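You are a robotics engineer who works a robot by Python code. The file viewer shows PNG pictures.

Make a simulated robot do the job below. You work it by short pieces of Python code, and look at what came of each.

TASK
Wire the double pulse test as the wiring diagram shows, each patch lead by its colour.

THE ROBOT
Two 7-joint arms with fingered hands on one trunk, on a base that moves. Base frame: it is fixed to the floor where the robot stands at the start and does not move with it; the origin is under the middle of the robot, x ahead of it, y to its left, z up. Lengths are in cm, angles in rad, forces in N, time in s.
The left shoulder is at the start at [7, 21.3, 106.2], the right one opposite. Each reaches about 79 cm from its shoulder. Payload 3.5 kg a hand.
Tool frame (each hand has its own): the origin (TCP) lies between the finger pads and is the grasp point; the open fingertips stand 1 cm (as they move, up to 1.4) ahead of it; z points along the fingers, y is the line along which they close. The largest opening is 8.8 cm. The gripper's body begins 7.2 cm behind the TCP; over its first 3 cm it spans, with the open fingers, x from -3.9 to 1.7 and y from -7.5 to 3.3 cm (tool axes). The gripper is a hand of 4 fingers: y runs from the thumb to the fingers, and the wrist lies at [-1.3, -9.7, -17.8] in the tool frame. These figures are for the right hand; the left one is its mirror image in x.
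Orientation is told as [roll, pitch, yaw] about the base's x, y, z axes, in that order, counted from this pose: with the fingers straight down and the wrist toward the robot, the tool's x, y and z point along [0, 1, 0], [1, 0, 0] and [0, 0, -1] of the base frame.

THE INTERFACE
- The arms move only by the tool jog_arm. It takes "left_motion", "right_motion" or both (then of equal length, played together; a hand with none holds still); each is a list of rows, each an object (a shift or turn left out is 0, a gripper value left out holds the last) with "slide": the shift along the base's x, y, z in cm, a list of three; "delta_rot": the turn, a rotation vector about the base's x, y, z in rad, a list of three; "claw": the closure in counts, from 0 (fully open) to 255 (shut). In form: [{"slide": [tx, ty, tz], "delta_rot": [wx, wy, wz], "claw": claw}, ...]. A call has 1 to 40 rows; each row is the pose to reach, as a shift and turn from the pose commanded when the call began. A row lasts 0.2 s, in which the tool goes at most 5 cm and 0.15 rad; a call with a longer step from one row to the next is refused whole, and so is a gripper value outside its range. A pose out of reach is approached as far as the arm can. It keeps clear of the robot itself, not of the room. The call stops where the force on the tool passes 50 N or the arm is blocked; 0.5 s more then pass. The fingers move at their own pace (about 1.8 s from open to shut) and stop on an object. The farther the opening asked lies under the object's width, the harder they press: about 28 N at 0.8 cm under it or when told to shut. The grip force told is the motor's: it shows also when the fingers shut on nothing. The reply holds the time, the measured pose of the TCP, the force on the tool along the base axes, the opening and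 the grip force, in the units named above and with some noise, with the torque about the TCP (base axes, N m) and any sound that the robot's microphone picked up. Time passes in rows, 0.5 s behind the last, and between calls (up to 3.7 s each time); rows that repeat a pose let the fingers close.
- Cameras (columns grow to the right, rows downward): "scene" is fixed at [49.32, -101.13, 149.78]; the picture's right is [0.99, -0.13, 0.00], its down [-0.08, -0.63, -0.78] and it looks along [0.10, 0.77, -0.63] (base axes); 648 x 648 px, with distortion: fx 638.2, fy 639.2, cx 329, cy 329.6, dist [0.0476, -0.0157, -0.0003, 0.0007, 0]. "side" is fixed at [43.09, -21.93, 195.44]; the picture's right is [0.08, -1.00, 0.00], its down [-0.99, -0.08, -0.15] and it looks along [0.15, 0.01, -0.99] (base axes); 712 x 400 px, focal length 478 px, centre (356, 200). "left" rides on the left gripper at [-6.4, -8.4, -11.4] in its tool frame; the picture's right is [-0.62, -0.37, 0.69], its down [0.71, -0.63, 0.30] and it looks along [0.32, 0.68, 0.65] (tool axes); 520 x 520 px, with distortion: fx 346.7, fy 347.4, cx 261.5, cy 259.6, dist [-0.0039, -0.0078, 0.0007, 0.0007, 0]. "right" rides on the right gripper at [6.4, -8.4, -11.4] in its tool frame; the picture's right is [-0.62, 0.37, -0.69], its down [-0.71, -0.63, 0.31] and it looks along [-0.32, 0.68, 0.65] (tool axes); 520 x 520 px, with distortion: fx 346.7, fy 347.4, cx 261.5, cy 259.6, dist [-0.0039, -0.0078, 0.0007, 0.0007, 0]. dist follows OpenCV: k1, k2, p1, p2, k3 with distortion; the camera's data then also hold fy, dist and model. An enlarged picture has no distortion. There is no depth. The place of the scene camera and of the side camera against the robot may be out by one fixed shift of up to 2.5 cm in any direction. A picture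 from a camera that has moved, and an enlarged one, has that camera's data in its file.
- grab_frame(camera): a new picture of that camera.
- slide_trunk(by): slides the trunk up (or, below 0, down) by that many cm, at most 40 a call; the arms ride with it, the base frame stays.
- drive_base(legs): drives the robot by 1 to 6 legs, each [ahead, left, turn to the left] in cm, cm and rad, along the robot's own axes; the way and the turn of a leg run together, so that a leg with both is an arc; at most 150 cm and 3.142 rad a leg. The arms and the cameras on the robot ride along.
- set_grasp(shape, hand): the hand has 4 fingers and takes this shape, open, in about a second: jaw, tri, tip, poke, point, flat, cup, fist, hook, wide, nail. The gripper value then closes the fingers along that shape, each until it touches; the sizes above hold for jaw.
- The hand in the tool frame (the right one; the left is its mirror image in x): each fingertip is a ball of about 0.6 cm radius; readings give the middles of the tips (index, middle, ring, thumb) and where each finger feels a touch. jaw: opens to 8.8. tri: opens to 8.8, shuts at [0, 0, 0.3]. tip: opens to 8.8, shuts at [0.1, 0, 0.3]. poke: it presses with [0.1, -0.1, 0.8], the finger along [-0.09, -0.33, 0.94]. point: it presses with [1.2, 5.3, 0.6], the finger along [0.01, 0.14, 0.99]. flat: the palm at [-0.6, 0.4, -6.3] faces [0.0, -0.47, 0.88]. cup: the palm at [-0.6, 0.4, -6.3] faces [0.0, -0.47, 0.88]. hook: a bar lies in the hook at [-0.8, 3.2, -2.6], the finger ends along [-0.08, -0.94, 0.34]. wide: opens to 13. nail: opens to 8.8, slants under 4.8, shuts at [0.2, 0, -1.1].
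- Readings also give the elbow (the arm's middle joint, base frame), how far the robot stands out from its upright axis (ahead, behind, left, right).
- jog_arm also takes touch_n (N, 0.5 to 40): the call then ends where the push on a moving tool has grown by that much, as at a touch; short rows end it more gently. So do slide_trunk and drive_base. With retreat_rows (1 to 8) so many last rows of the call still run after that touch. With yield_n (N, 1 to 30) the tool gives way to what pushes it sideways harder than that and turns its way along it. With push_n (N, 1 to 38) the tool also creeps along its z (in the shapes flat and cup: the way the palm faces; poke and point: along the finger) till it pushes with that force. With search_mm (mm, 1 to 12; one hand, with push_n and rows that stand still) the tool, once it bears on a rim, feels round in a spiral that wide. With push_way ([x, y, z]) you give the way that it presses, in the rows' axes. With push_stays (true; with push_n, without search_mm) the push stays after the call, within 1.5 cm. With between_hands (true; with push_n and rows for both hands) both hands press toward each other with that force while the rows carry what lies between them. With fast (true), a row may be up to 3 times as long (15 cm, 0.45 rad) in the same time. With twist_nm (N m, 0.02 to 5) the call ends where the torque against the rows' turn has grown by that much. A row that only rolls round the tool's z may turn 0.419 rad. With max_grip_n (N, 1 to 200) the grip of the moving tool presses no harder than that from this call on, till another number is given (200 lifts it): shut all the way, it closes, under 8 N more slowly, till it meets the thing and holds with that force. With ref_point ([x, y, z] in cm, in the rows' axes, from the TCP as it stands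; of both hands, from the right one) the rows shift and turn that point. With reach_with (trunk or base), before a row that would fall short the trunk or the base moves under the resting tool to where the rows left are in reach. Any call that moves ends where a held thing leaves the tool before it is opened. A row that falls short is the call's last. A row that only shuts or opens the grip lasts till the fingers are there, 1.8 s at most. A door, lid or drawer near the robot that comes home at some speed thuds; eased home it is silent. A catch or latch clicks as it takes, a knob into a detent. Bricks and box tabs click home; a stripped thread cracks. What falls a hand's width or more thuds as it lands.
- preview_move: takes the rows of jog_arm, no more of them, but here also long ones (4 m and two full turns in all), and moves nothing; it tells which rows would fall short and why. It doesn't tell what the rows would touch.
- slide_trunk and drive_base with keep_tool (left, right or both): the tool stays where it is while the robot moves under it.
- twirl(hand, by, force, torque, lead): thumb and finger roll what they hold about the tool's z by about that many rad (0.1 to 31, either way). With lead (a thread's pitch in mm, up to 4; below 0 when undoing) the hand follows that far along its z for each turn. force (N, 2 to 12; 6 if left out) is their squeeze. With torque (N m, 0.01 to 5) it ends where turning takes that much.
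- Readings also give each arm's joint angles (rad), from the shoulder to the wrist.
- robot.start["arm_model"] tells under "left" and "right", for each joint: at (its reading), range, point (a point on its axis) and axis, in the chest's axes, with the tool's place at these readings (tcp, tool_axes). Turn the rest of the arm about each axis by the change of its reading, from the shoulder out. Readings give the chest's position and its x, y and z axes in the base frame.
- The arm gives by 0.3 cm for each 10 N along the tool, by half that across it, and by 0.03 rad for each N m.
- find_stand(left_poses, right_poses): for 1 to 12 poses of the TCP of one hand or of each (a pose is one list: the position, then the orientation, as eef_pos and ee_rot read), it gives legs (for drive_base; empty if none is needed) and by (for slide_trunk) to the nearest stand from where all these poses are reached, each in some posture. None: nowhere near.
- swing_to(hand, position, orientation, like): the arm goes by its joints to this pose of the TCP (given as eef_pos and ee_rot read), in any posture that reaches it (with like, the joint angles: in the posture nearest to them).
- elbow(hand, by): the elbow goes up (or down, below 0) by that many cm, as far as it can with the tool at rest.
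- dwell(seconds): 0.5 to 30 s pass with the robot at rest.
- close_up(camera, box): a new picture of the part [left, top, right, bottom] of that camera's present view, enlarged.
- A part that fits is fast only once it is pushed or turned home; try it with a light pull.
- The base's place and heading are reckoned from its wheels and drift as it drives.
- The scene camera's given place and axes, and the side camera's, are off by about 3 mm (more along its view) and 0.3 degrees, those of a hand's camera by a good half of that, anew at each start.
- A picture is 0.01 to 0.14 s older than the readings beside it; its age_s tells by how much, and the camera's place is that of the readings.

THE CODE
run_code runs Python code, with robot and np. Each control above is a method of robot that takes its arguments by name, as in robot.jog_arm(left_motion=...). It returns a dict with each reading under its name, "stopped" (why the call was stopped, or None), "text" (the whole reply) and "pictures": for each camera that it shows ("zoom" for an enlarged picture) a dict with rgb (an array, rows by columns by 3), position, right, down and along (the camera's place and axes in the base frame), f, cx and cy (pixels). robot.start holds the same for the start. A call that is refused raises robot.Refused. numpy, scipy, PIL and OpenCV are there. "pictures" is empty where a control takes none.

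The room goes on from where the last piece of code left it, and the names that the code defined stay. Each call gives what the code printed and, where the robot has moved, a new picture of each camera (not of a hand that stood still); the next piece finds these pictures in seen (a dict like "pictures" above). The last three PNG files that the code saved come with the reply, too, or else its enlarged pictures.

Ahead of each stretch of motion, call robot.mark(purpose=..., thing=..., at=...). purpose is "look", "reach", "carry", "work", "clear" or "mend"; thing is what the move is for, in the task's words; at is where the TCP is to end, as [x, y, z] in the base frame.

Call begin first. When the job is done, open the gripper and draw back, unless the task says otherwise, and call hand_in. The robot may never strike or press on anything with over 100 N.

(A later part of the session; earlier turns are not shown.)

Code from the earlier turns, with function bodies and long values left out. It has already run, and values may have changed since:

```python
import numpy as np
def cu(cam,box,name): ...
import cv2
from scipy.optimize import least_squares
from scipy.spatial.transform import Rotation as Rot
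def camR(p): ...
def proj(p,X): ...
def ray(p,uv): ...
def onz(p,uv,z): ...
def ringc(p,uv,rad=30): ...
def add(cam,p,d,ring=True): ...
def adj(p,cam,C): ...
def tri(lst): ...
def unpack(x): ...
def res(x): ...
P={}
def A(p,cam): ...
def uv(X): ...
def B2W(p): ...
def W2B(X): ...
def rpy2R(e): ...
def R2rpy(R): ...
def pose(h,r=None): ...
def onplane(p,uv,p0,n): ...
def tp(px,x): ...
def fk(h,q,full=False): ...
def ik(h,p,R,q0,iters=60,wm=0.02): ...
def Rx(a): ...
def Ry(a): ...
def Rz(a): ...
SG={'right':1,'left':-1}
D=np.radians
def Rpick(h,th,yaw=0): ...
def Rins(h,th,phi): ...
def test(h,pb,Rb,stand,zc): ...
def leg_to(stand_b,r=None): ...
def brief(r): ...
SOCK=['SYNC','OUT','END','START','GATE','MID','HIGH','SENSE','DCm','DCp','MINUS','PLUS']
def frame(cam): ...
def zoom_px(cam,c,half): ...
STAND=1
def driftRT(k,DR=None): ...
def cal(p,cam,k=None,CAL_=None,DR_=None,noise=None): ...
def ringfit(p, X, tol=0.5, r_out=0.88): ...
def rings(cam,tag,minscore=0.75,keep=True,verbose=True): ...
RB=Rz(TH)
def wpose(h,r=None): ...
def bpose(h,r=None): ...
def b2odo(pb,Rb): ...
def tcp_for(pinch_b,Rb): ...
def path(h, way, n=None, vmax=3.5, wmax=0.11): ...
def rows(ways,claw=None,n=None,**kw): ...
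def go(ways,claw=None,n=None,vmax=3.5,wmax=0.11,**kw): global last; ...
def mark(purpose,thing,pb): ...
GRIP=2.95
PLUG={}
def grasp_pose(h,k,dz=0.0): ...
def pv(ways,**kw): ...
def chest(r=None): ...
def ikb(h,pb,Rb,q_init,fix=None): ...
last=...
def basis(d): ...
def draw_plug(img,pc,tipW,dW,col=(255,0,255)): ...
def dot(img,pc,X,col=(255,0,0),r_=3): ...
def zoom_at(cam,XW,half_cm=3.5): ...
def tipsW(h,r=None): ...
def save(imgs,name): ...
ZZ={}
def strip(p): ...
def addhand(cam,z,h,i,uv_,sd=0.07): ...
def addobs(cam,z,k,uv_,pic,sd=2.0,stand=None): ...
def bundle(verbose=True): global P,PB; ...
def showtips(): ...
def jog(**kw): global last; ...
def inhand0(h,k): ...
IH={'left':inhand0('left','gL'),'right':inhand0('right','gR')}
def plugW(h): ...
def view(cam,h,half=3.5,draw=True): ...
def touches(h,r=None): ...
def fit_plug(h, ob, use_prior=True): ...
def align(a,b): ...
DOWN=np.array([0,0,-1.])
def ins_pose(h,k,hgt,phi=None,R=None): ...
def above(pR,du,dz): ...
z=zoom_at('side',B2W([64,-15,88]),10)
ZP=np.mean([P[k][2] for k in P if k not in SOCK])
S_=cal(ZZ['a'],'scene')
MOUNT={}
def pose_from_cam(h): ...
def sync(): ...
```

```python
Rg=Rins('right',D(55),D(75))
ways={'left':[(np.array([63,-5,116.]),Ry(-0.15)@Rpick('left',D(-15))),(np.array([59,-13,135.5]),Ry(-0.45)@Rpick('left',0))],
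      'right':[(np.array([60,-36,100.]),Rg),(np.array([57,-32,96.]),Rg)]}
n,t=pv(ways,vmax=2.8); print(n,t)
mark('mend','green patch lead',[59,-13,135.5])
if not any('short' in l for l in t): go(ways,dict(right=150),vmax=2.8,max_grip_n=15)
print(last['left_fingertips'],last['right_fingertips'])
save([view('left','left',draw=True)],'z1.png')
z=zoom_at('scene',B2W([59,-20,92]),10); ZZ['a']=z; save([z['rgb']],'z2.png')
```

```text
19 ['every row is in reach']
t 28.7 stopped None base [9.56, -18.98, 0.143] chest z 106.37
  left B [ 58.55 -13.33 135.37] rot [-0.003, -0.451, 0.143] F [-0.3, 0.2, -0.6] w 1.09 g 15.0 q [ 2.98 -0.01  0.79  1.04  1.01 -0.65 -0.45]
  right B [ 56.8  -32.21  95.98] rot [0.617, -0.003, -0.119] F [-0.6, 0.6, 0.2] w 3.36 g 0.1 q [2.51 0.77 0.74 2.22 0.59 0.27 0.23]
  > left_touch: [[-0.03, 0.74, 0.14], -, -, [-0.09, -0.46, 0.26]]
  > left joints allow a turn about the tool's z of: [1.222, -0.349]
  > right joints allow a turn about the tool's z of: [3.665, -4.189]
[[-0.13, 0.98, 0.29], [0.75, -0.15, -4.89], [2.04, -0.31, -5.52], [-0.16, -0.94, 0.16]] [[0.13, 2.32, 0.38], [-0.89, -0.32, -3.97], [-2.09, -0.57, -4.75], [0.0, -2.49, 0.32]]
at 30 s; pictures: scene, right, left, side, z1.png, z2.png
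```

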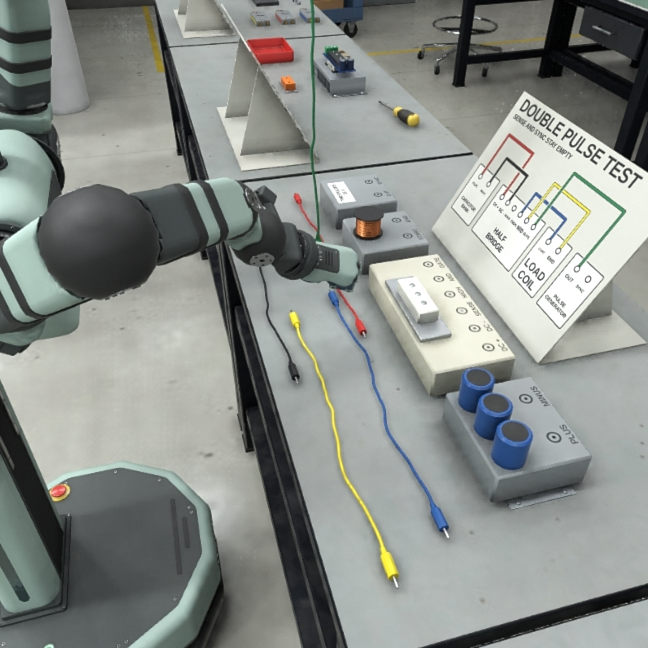

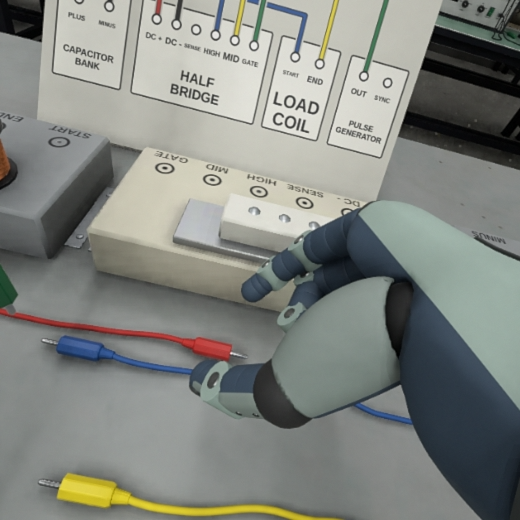

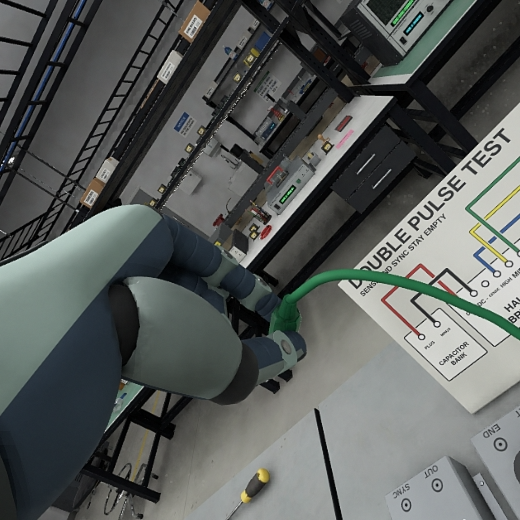

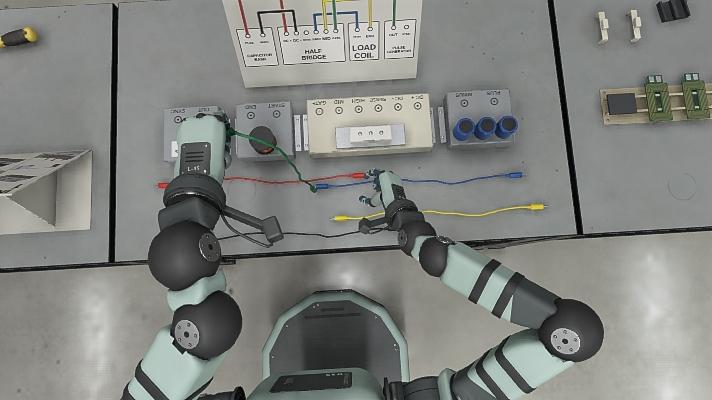

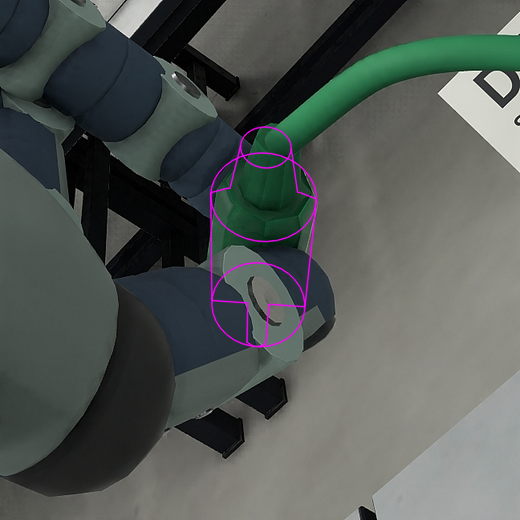

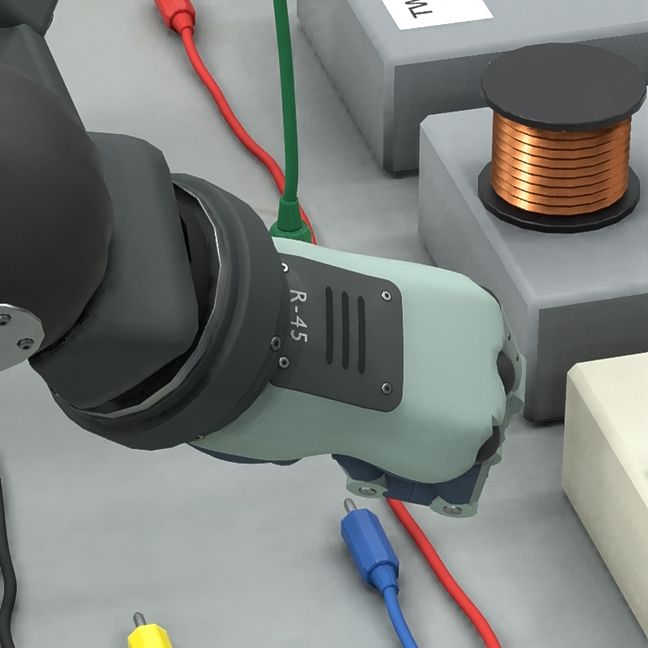

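```python
ZZ['r']=zoom_px('right',(44,285),44); ZZ['s']=zoom_px('side',(312,185),59); ZZ['c']=zoom_px('scene',(319,240),54)
save([ZZ['r']['rgb']],'z1.png'); save([ZZ['s']['rgb']],'z2.png'); save([ZZ['c']['rgb']],'z3.png')
rings('right','4'); rings('left','4')
```

```text
right START [-0.36 -0.22] 0.94; GATE [-0.37 -0.15] 0.96; MID [-0.38 -0.1 ] 0.96; HIGH [-0.4  -0.06] 0.95; SENSE [-0.4  -0.01] 0.96
left SYNC [0.07 0.13] 0.91; OUT [0.06 0.1 ] 0.89; END [0.05 0.08] 0.91
at 32 s; pictures: z1.png, z2.png, z3.png
```

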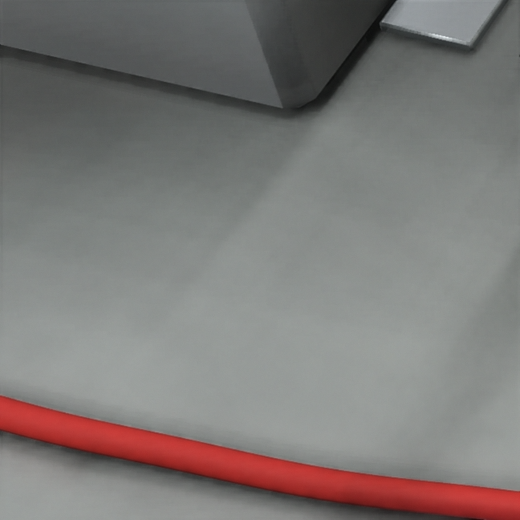

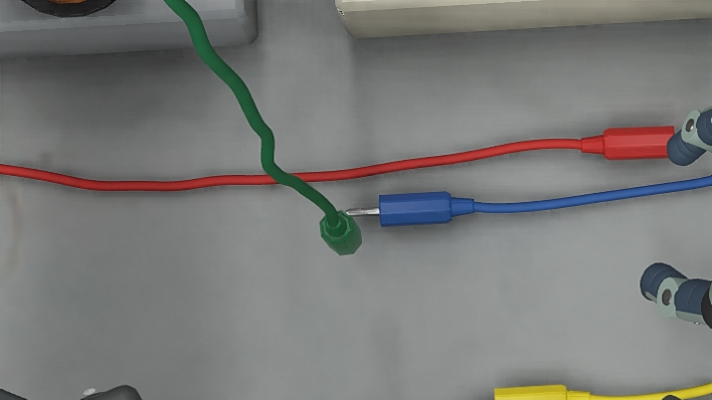

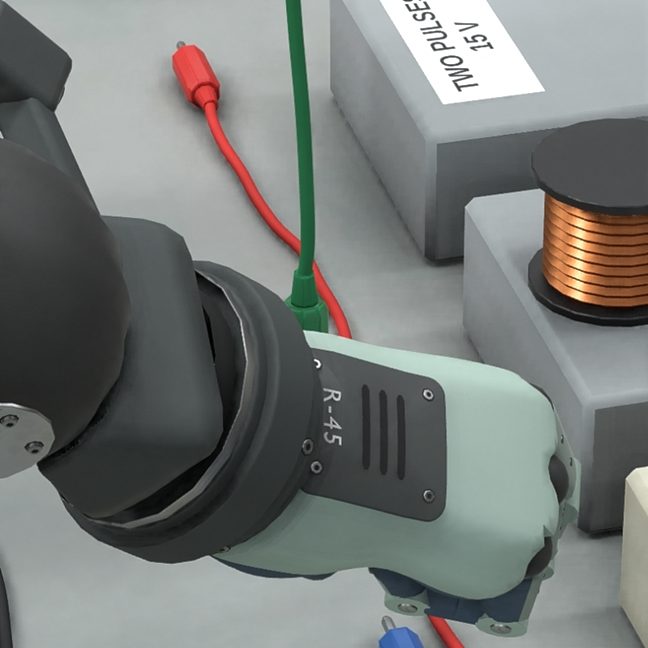

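```python
bundle()
X=tri([(cal(ZZ['s'],'side'),(333,218)),(cal(ZZ['c'],'scene'),(305,273))]); print('relief',np.round(W2B(X),2))
rings('right','4',keep=False); rings('left','4',keep=False)
ZZ['s']=zoom_px('side',(312,185),59); ZZ['c']=zoom_px('scene',(319,240),54)
save([frame('right')['rgb']],'z1.png'); save([ZZ['s']['rgb']],'z2.png'); save([ZZ['c']['rgb']],'z3.png')
```

```text
cost 21.6 n 99 drift [0.249  0.1875 0.0012] z sock 89.02 z plug 84.61 hand res [ 0.1 -1.   0.1 -0.1  1.  -0.3  0.6 -1. ]
  right [ 8.710e-02 -7.420e-02  4.628e-01 -7.000e-04 -2.200e-03 -3.000e-04]
  left [ 0.187  -0.0074  0.1612 -0.0028 -0.001   0.0024]
relief [ 57.48 -20.02  97.08]
right START [-0.24 -0.15] 0.93; GATE [-0.25 -0.1 ] 0.96; MID [-0.26 -0.07] 0.95; HIGH [-0.27 -0.04] 0.95; SENSE [-0.27 -0.  ] 0.96
left SYNC [0.06 0.08] 0.91; OUT [0.06 0.07] 0.90; END [0.05 0.05] 0.91
at 32 s; pictures: z1.png, z2.png, z3.png
```

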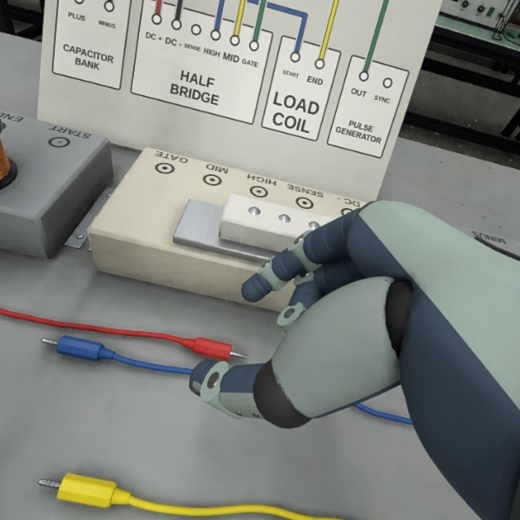

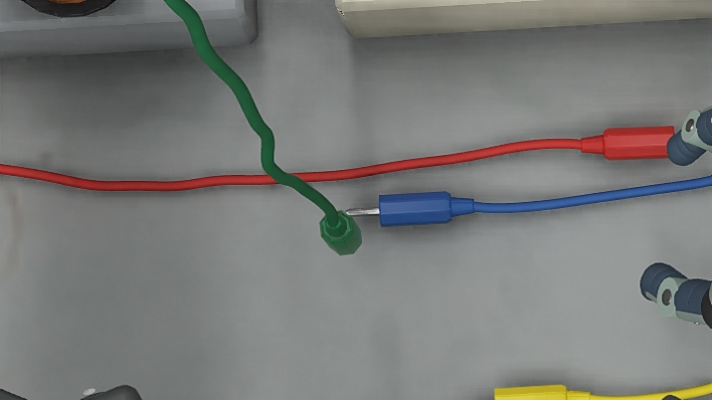

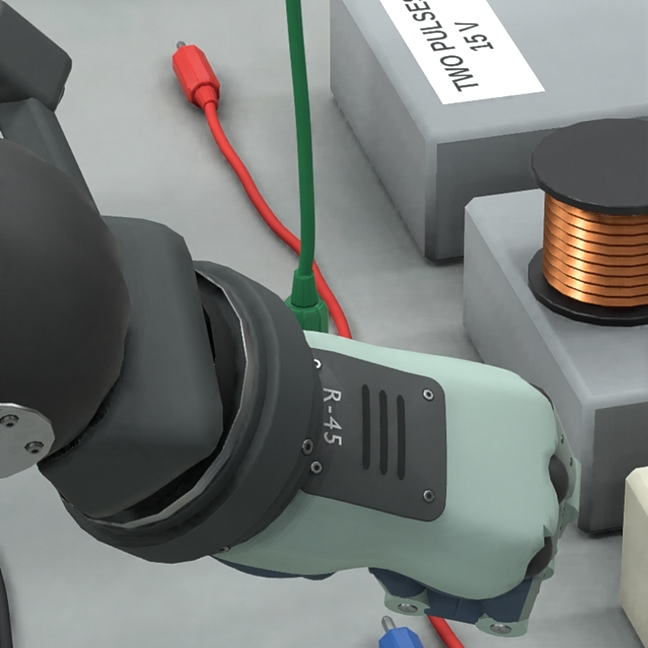

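```python
mark('mend','green patch lead',[57.4,-20.3,95])
hdir=Rz(D(75))@np.array([1,0,0.])
go({'right':[(tcp_for(np.array([57.4,-20.3,95.0])-4*hdir,Rg),Rg)]},n=7)
```

```text
t 33.3 stopped None base [9.56, -18.98, 0.143] chest z 106.37
  left B [ 58.55 -13.33 135.4 ] rot [-0.003, -0.451, 0.143] F [0.0, -0.4, 0.2] w 1.18 g 14.4 q [ 2.98 -0.01  0.79  1.04  1.01 -0.65 -0.45]
  right B [ 56.19 -24.69  95.17] rot [0.609, -0.002, -0.123] F [-0.1, -0.5, -0.5] w 3.36 g 0.1 q [2.45 0.48 0.85 2.21 0.64 0.34 0.52]
  > left_touch: [[-0.07, 0.74, 0.18], -, -, [-0.07, -0.57, 0.14]]
  > right joints allow a turn about the tool's z of: [3.491, -4.189]
at 33 s; pictures: scene, right, side
```

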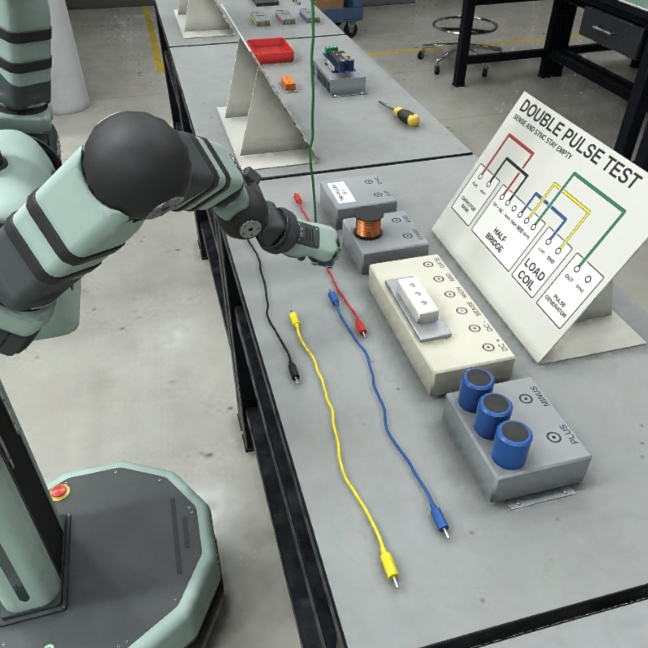

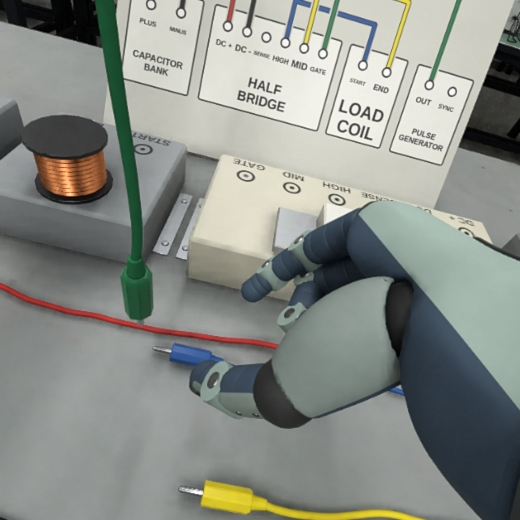

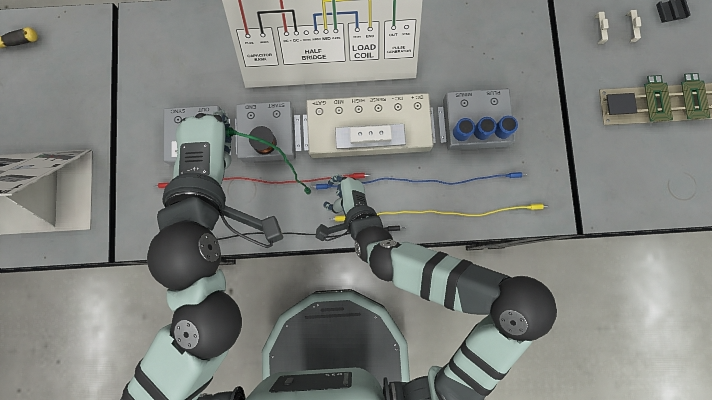

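```python
Xc=B2W([57.4,-20.3,94.5])
ZZ['r']=zoom_at('right',Xc,4.0); ZZ['s']=zoom_at('side',Xc,3); ZZ['c']=zoom_at('scene',Xc,3)
save([ZZ['r']['rgb']],'z1.png'); save([ZZ['s']['rgb']],'z2.png'); save([ZZ['c']['rgb']],'z3.png')
```

```text
at 33 s; pictures: z1.png, z2.png, z3.png
```

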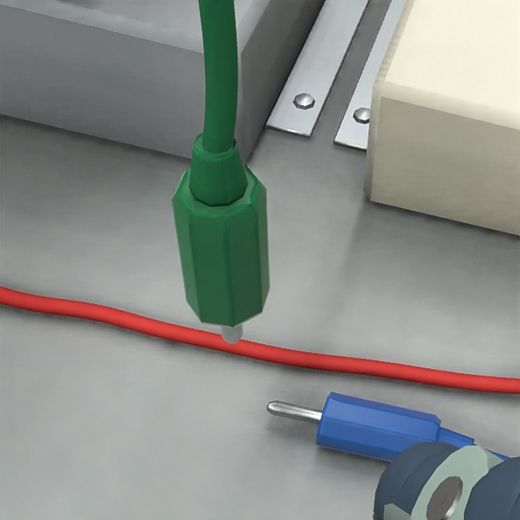

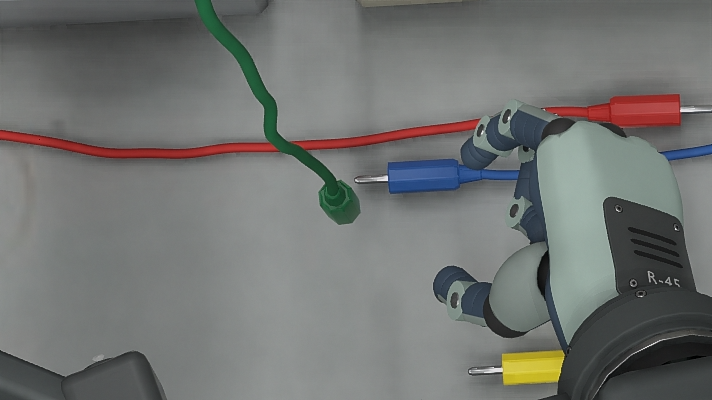

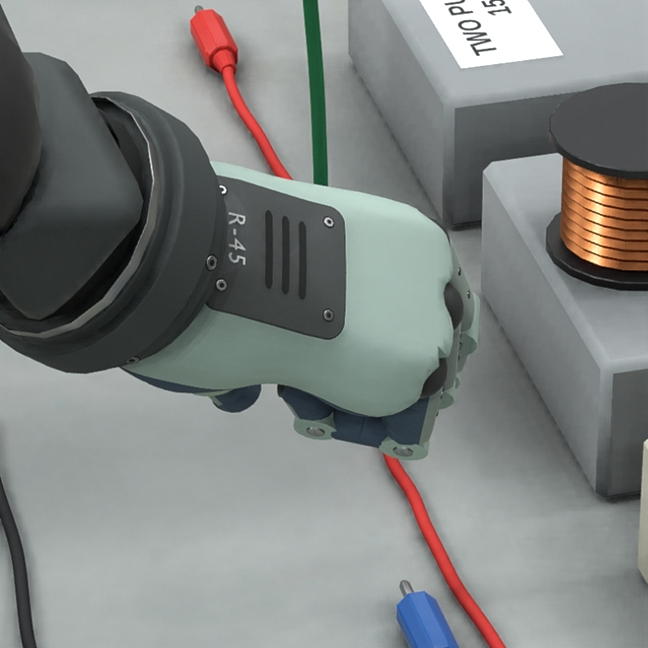

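```python
def green_blob():
    z=zoom_at('right',Xc,5.5); im=z['rgb'].astype(int); m=((im[...,1]-im[...,0]>30)&(im[...,1]-im[...,2]>15)).astype(np.uint8)
    m=cv2.morphologyEx(m,cv2.MORPH_OPEN,np.ones((41,41),np.uint8)); ys,xs=np.nonzero(m)
    return np.round(W2B(onz(cal(z,'right'),(xs.mean(),ys.mean()),94.9)),2) if len(xs) else None
print(green_blob())
for s_ in (6,0.5,0.5):
    last=robot.dwell(seconds=s_); print(last['time_s'],green_blob())
save([zoom_at('right',Xc,4.0)['rgb']],'z1.png')
```

```text
[ 57.34 -19.7   94.9 ]
39.3 [ 57.35 -19.69  94.9 ]
39.8 [ 57.41 -19.66  94.9 ]
40.3 [ 57.35 -19.69  94.9 ]
at 40 s; pictures: scene, side, z1.png
```

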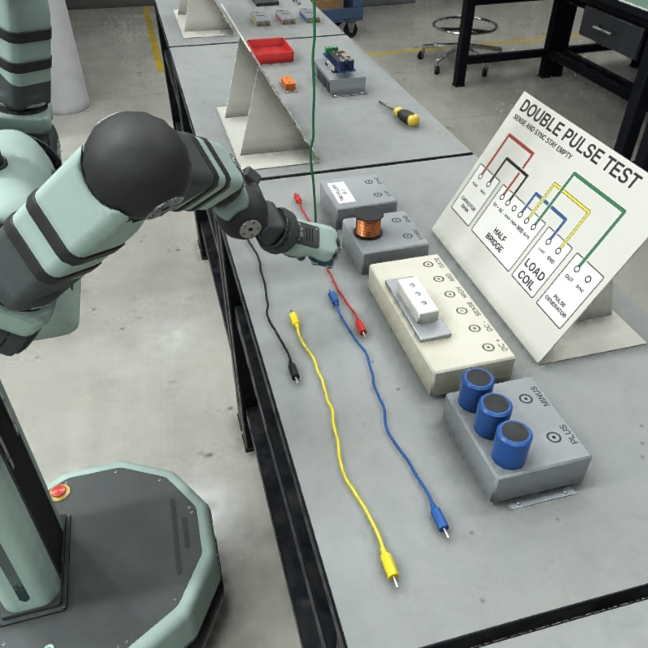

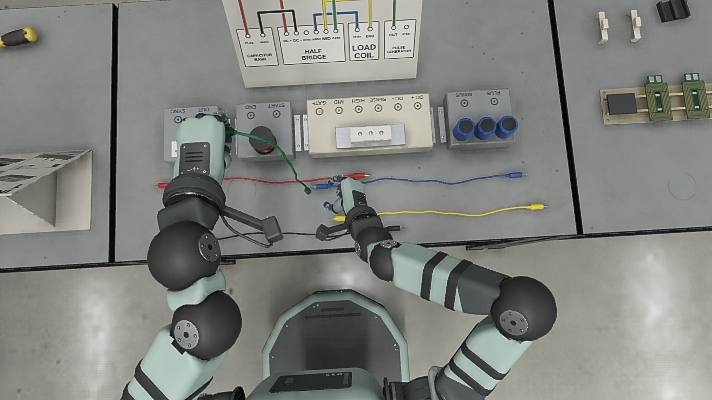

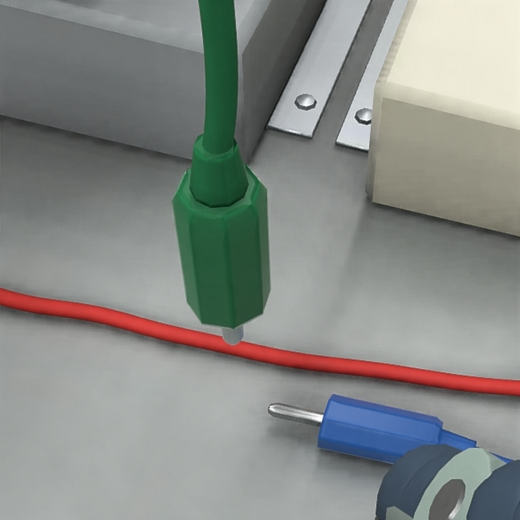

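```python
addhand('side',ZZ['s'],'right',3,(451,284)); addhand('side',ZZ['s'],'right',0,(478,153))
rings('right','5'); bundle()
def fit_free(ob,t0,d0,zprior=None):
    a,b=basis(d0)
    def un(x): d=d0+x[3]*a+x[4]*b; return x[:3],d/np.linalg.norm(d)
    def f(x):
        t,d=un(x); r=[]
        for cam,z,l,uv_,sd in ob: r+=list((proj(cal(z,cam),RB@(t-l*d))-np.array(uv_))/sd)
        r+=list(x[3:]/0.5)
        if zprior is not None: r+=[(t[2]-zprior)/0.05,(t[2]-5*d[2]-zprior)/0.05]
        return np.array(r)
    s=least_squares(f,np.r_[t0,0,0]); t,d=un(s.x); cov=np.linalg.inv(s.jac.T@s.jac)
    print('tip',np.round(t,2),'d',np.round(d,3),'sd',np.round(np.sqrt(np.diag(cov)),2),'res',np.round(s.fun,1)); return t,d
t,d=fit_free([('right',ZZ['r'],0.15,(231,333),2),('right',ZZ['r'],5.0,(218,143),2),('side',ZZ['s'],5.0,(333,190),1.5),('side',ZZ['s'],4.0,(337,199),1.5),('side',ZZ['s'],1.3,(343,207),2)],np.array([57.3,-19.5,92]),DOWN)
PLUG['gR']=(t,d); ims=[]
for cam,k in (('right','r'),('side','s')):
    im=ZZ[k]['rgb'].copy(); draw_plug(im,cal(ZZ[k],cam),RB@t,RB@d); ims.append(im)
    for X in tipsW('right')[[0,3]]: dot(im,cal(ZZ[k],cam),X)
save(ims,'z1.png'); print(last['right_fingertips'])
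```

```text
right START [ 0.01 -0.06] 0.84; GATE [ 0.01 -0.06] 0.93; MID [ 0.02 -0.06] 0.93; HIGH [ 0.02 -0.06] 0.94
cost 22.9 n 103 drift [0.2427 0.1971 0.0011] z sock 89.02 z plug 84.61 hand res [ 0.  -1.2  0.  -0.2  0.8 -0.3  0.3 -1.   1.2 -0.3 -0.3  0.1]
  right [ 8.700e-02 -6.710e-02  4.701e-01 -7.000e-04 -2.100e-03 -3.000e-04]
  left [ 0.195  -0.0187  0.1603 -0.0027 -0.0011  0.0024]
tip [ 57.32 -19.76  92.09] d [-0.    -0.001 -1.   ] sd [0.05 0.04 0.07 0.01 0.01] res [-0.3 -0.1 -0.6  0.1  0.9  0.8  0.1 -2.   0.9  0.7  0.   0. ]
[[0.13, 2.32, 0.38], [-0.89, -0.32, -3.97], [-2.09, -0.57, -4.75], [0.0, -2.49, 0.32]]
at 40 s; pictures: z1.png
```

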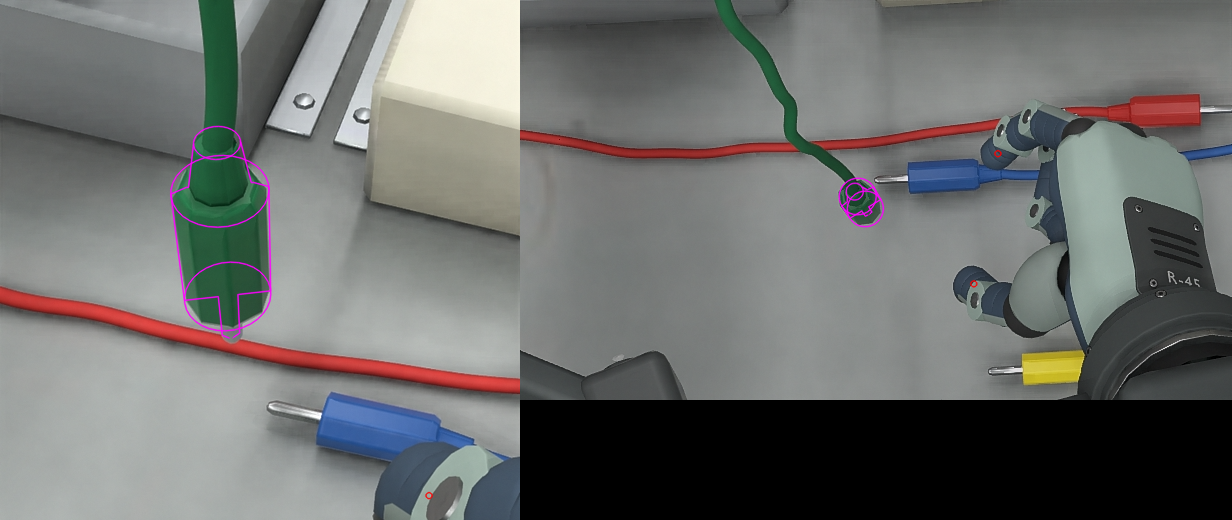

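```python
PINCH=np.array([0,-0.02,0.27])
go({'right':[(tcp_for(t-GRIP*d,Rg),Rg)]},dict(right=180),n=6)
showtips()
ZZ['r']=zoom_at('right',Xc,4.0); ZZ['s']=zoom_at('side',Xc,3); ims=[]
for cam,k in (('right','r'),('side','s')):
    im=ZZ[k]['rgb'].copy(); draw_plug(im,cal(ZZ[k],cam),RB@t,RB@d); ims.append(im)
    for X in tipsW('right')[[0,3]]: dot(im,cal(ZZ[k],cam),X)
save(ims,'z1.png'); print(last['right_fingertips'])
```

```text
t 41.9 stopped None base [9.56, -18.98, 0.143] chest z 106.37
  left B [ 58.54 -13.29 135.4 ] rot [-0.002, -0.451, 0.145] F [-0.1, 0.6, 0.1] w 1.19 g 14.6 q [ 2.98 -0.01  0.79  1.04  1.01 -0.65 -0.45]
  right B [ 56.94 -19.97  95.25] rot [0.609, -0.002, -0.123] F [0.0, -0.5, 0.0] w 2.41 g 0.1 q [2.41 0.31 0.91 2.11 0.67 0.33 0.63]
  > left_touch: [[-0.1, 0.67, 0.23], -, -, [-0.09, -0.49, 0.27]]
  > right joints allow a turn about the tool's z of: [3.491, -4.189]
right index [ 59.08 -20.    94.94] thumb [ 55.36 -19.11  94.99] mid [ 57.22 -19.55  94.97]
left index [ 59.81 -13.2  135.57] thumb [ 57.99 -13.13 134.92] mid [ 58.9  -13.16 135.24]
[[0.03, 1.87, 0.4], [-0.79, -0.43, -3.93], [-2.01, -0.6, -4.6], [-0.03, -1.95, 0.29]]
at 42 s; pictures: scene, right, side, z1.png
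```

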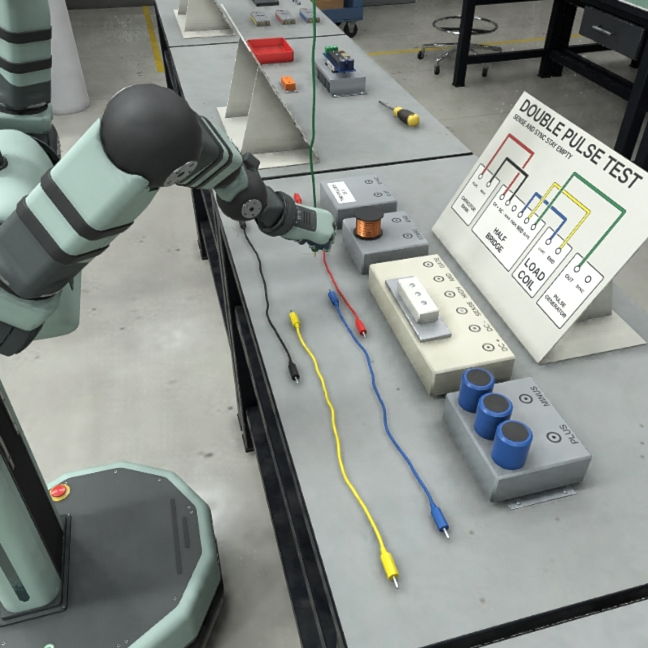

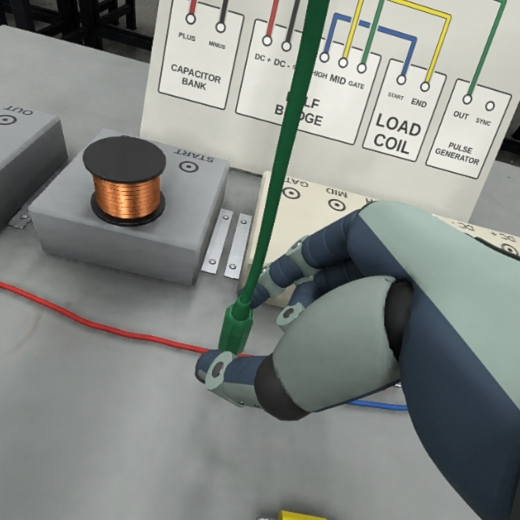

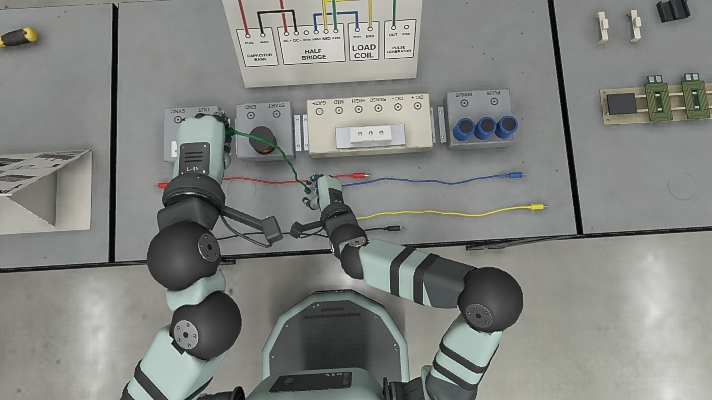

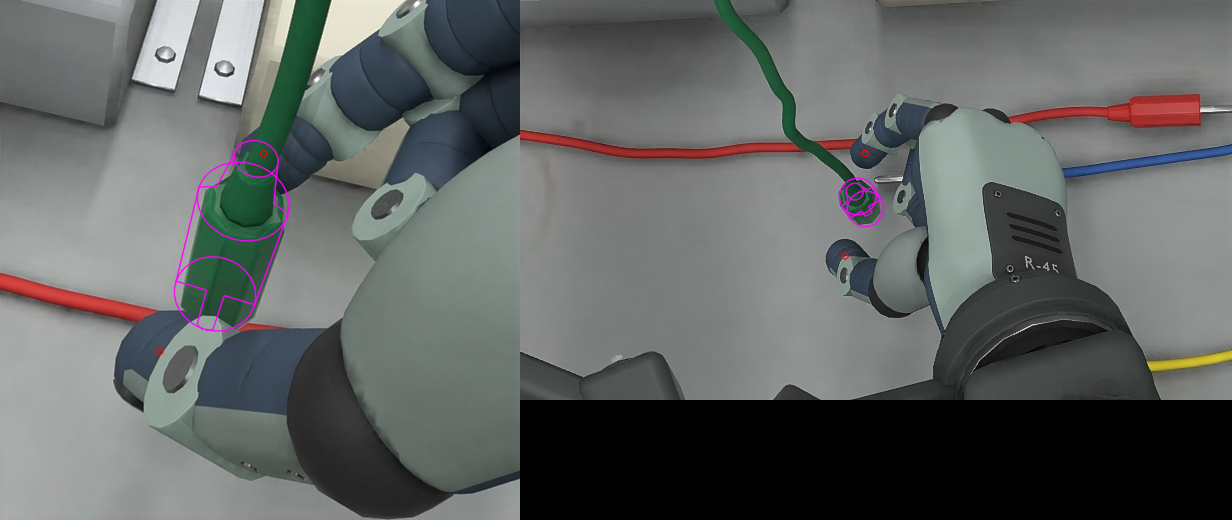

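```python
def bvec(v): return [float(a) for a in driftRT(STAND)[0].T@RB@np.asarray(v,float)]
s_=bvec([0.08,-0.12,0])
jog(right_motion=[dict(slide=s_),dict(slide=s_,claw=255),dict(slide=s_,claw=255),dict(slide=s_,claw=255)],max_grip_n=14)
print(last['right_fingertips']); showtips()
IH['right']=inhand0('right','gR'); print(IH['right'])
save([view('right','right'),view('side','right')],'z1.png')
```

```text
t 44.0 stopped None base [9.56, -18.98, 0.143] chest z 106.37
  left B [ 58.55 -13.29 135.4 ] rot [-0.002, -0.451, 0.145] F [-0.2, 0.0, -0.1] w 1.19 g 14.7 q [ 2.98 -0.01  0.79  1.04  1.01 -0.65 -0.45]
  right B [ 57.01 -20.13  95.38] rot [0.609, -0.002, -0.121] F [-0.1, -0.1, -0.2] w 0.79 g 14.1 q [2.41 0.32 0.9  2.11 0.67 0.33 0.62]
  > left_mean force: [-0.15, -0.15, -0.16]
  > left_touch: [[-0.03, 0.87, 0.2], -, -, [-0.03, -0.49, 0.07]]
  > right_mean force: [-0.1, 0.01, 0.0]
  > right_touch: [[0.19, 0.48, 0.15], -, -, [0.0, -0.81, 0.32]]
  > right joints allow a turn about the tool's z of: [3.491, -4.189]
[[0.11, 0.74, 0.32], [-0.81, -0.33, -4.75], [-2.08, -0.54, -5.28], [0.02, -1.18, 0.24]]
right index [ 58.06 -19.84  95.18] thumb [ 56.18 -19.46  95.19] mid [ 57.12 -19.65  95.19]
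left index [ 59.82 -13.2  135.57] thumb [ 58.   -13.13 134.92] mid [ 58.91 -13.16 135.24]
(array([-1.75228091, -0.00960388,  2.7851276 ]), array([-0.5730176 , -0.0018618 ,  0.81954095]))
at 44 s; pictures: scene, right, side, z1.png
```

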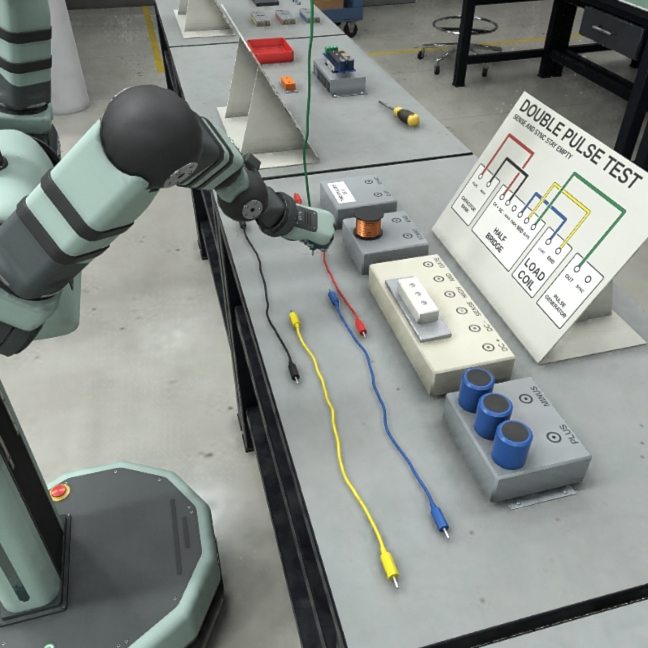

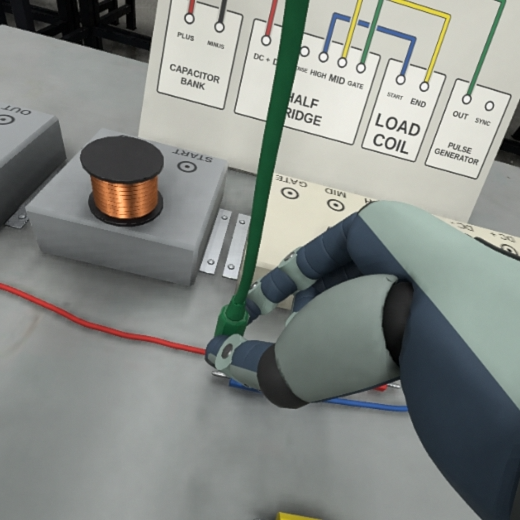

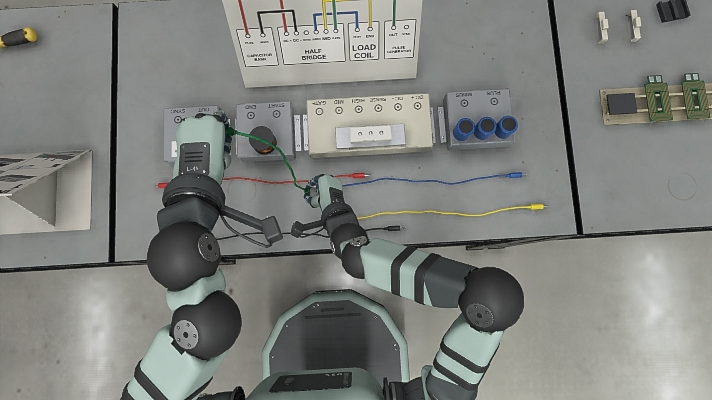

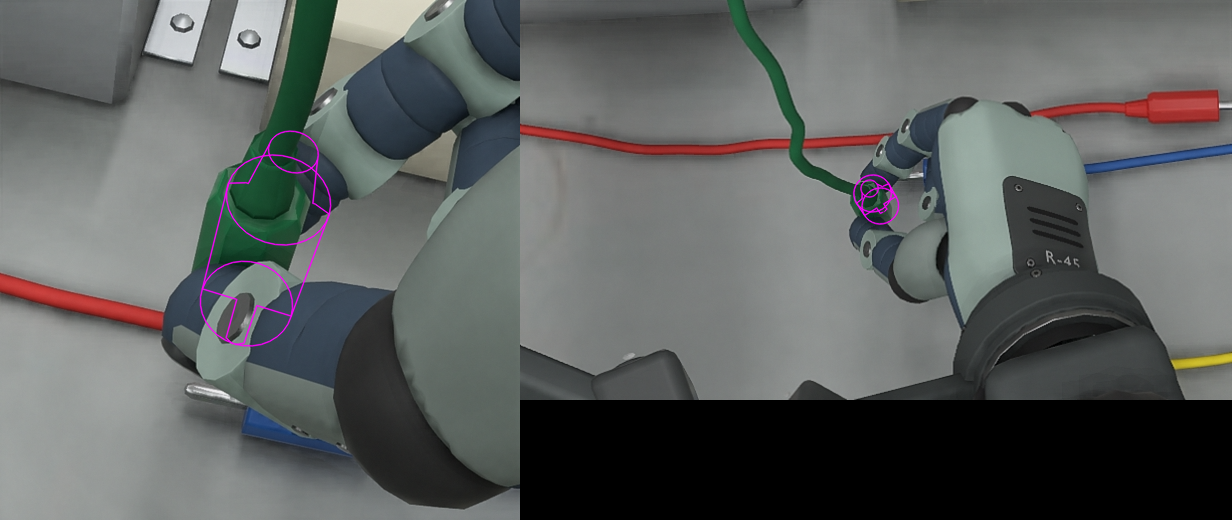

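```python
save([view('scene','right',draw=False),view('scene','right')],'z1.png')
def cam_at(h,pb,Rb):
    p=RB@np.asarray(pb); R=RB@Rb; Rc=MOUNT[h][1]@R.T
    return dict(position=p+R@MOUNT[h][0],right=Rc[0],down=Rc[1],along=Rc[2],f=346.7,cx=261.5,cy=259.6)
for phi in (75,90,105,120):
    for du,dv,hg in ((0,0,2),(-4,0,6),(-6,-4,8)):
        a=ins_pose('left','OUT',hg,phi); a=(a[0]+np.array([du,dv,0]),a[1]); c=cam_at('left',*a)
        q,e=ikb('left',*a,[2.2,0.7,0.7,1.4,0.3,-0.2,-0.1])
        print(phi,du,dv,hg,'GATE px',np.round(proj(c,P['GATE']+[0,0,1])),'cam',np.round(W2B(c['position'])),round(e,2),np.round(q,1))
```

```text
75 0 0 2 GATE px [746. 309.] cam [ 69.   6. 107.] 0.0 [ 2.   0.7  0.7  1.1  0.2 -0.4 -0.1]
75 -4 0 6 GATE px [634. 296.] cam [ 65.   6. 111.] 0.0 [ 2.2  0.8  0.7  1.4  0.3 -0.3 -0.1]
75 -6 -4 8 GATE px [549. 296.] cam [ 63.   2. 113.] 0.0 [ 2.3  0.8  0.7  1.5  0.3 -0.2 -0. ]
90 0 0 2 GATE px [629. 230.] cam [ 69.   8. 107.] 0.02 [ 1.9  0.6  0.8  0.8  0.  -0.8 -0.2]
90 -4 0 6 GATE px [546. 236.] cam [ 65.   8. 111.] 0.0 [ 2.1  0.7  0.7  1.1  0.2 -0.7 -0.3]
90 -6 -4 8 GATE px [482. 249.] cam [ 63.   4. 113.] 0.0 [ 2.2  0.7  0.8  1.3  0.2 -0.6 -0.2]
105 0 0 2 GATE px [534. 181.] cam [ 71.  10. 107.] 1.04 [ 1.6  0.4  0.9  0.2  0.  -1.3 -0.4]
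105 -4 0 6 GATE px [469. 197.] cam [ 67.  10. 111.] 0.03 [ 1.9  0.6  0.8  0.7  0.1 -1.1 -0.4]
105 -6 -4 8 GATE px [420. 219.] cam [ 65.   6. 113.] 0.0 [ 2.1  0.7  0.8  1.   0.1 -0.9 -0.3]
120 0 0 2 GATE px [452. 151.] cam [ 72.  11. 107.] 4.04 [ 1.6  0.4  0.9  0.2  0.  -1.4 -0.5]
120 -4 0 6 GATE px [399. 174.] cam [ 68.  11. 111.] 1.45 [ 1.7  0.4  0.9  0.2  0.  -1.5 -0.5]
120 -6 -4 8 GATE px [361. 200.] cam [ 66.   7. 113.] 0.18 [ 1.9  0.5  0.8  0.6  0.  -1.3 -0.4]
at 44 s; pictures: z1.png
```

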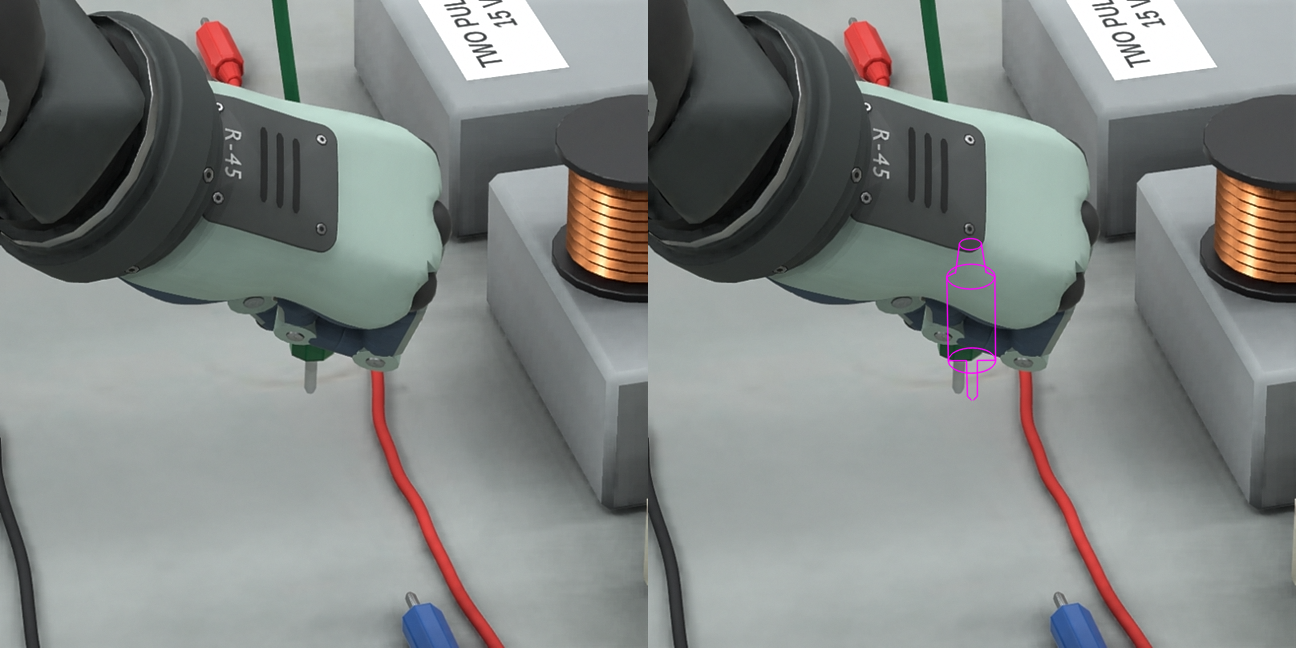

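```python
def fit_plug(h,ob,grip_sd=0.25):
    # ob: (camera, picture, distance from the tip or ('e',radius) for a point on the outline, pixel, sd in px)
    p,R=wpose(h); t0,d0=IH[h]; a,b=basis(d0); ft=np.array(last[h+'_fingertips']); c=(ft[0]+ft[3])/2
    def un(x): d=d0+x[3]*a+x[4]*b; return x[:3],d/np.linalg.norm(d)
    l0=(t0-c)@d0
    def f(x):
        t,d=un(x); r=[]
        for cam,z,l,uv_,sd in ob:
            pc=cal(z,cam)
            if isinstance(l,tuple):
                rr=ray(pc,uv_); n_=np.cross(rr,R@d); n_/=np.linalg.norm(n_); v=p+R@(t-2.5*d)-pc['position']; dist=v@n_
                r.append(((abs(dist)-l[1]) if l[1]>0 else dist)/np.hypot(sd/pc['f']*np.linalg.norm(v),0.015 if l[1]>0 else 0))
            else: r+=list((proj(pc,p+R@(t-l*d))-np.array(uv_))/sd)
        l=(t-c)@d; r+=list((t-l*d-c)/0.15)+[(l-l0)/grip_sd]+list(x[3:]/0.3)
        return np.array(r)
    s=least_squares(f,np.r_[t0,0,0]); t,d=un(s.x); IH[h]=(t,d)
    cov=np.linalg.inv(s.jac.T@s.jac); pb,Rb=bpose(h)
    print(h,'tip',np.round(t,2),'d',np.round(d,3),'l',round((t-c)@d,2),'sd',np.round(np.sqrt(np.diag(cov)),2),'res',np.round(s.fun,1))
    print('   tipB',np.round(pb+Rb@t,2),'dB',np.round(Rb@d,3))
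fit_plug('right',[('scene',ZZ['scene','right'],0.15,(310.5,387),2),('scene',ZZ['scene','right'],('e',0),(310.5,363),1.5),('right',ZZ['right','right'],5.0,(275,152),4),('right',ZZ['right','right'],4.1,(258,190),4),('side',ZZ['side','right'],5.0,(345,189),2)])
save([view('right','right'),view('scene','right')],'z1.png')
IH['left']=(np.array([2.08,0.1,2.35]),np.array([0.70,0.03,0.71])/np.linalg.norm([0.70,0.03,0.71]))
a=ins_pose('left','OUT',2.0,75); b=ins_pose('right','GATE',1.0,R=Rg)
ways={'left':[(np.array([66,-3,116.]),Ry(-0.15)@Rpick('left',D(-20))),above(a,-1.5,5),a],'right':[(np.array([62,-21.5,97.5]),Rg),above(b,-2,3.5),b]}
print(pv(ways,vmax=3))
```

```text
right tip [-1.44 -0.42  2.95] d [-0.543 -0.067  0.837] l 3.07 sd [0.09 0.04 0.15 0.03 0.02] res [-0.4 -0.  -0.5  0.3 -0.6  0.5  1.  -0.8  0.2  1.1  0.   0.7 -0.1 -0.2
  0. ]
   tipB [ 57.01 -19.32  92.14] dB [-0.054  0.049 -0.997]
(23, ['every row is in reach'])
at 44 s; pictures: scene, side, z1.png
```

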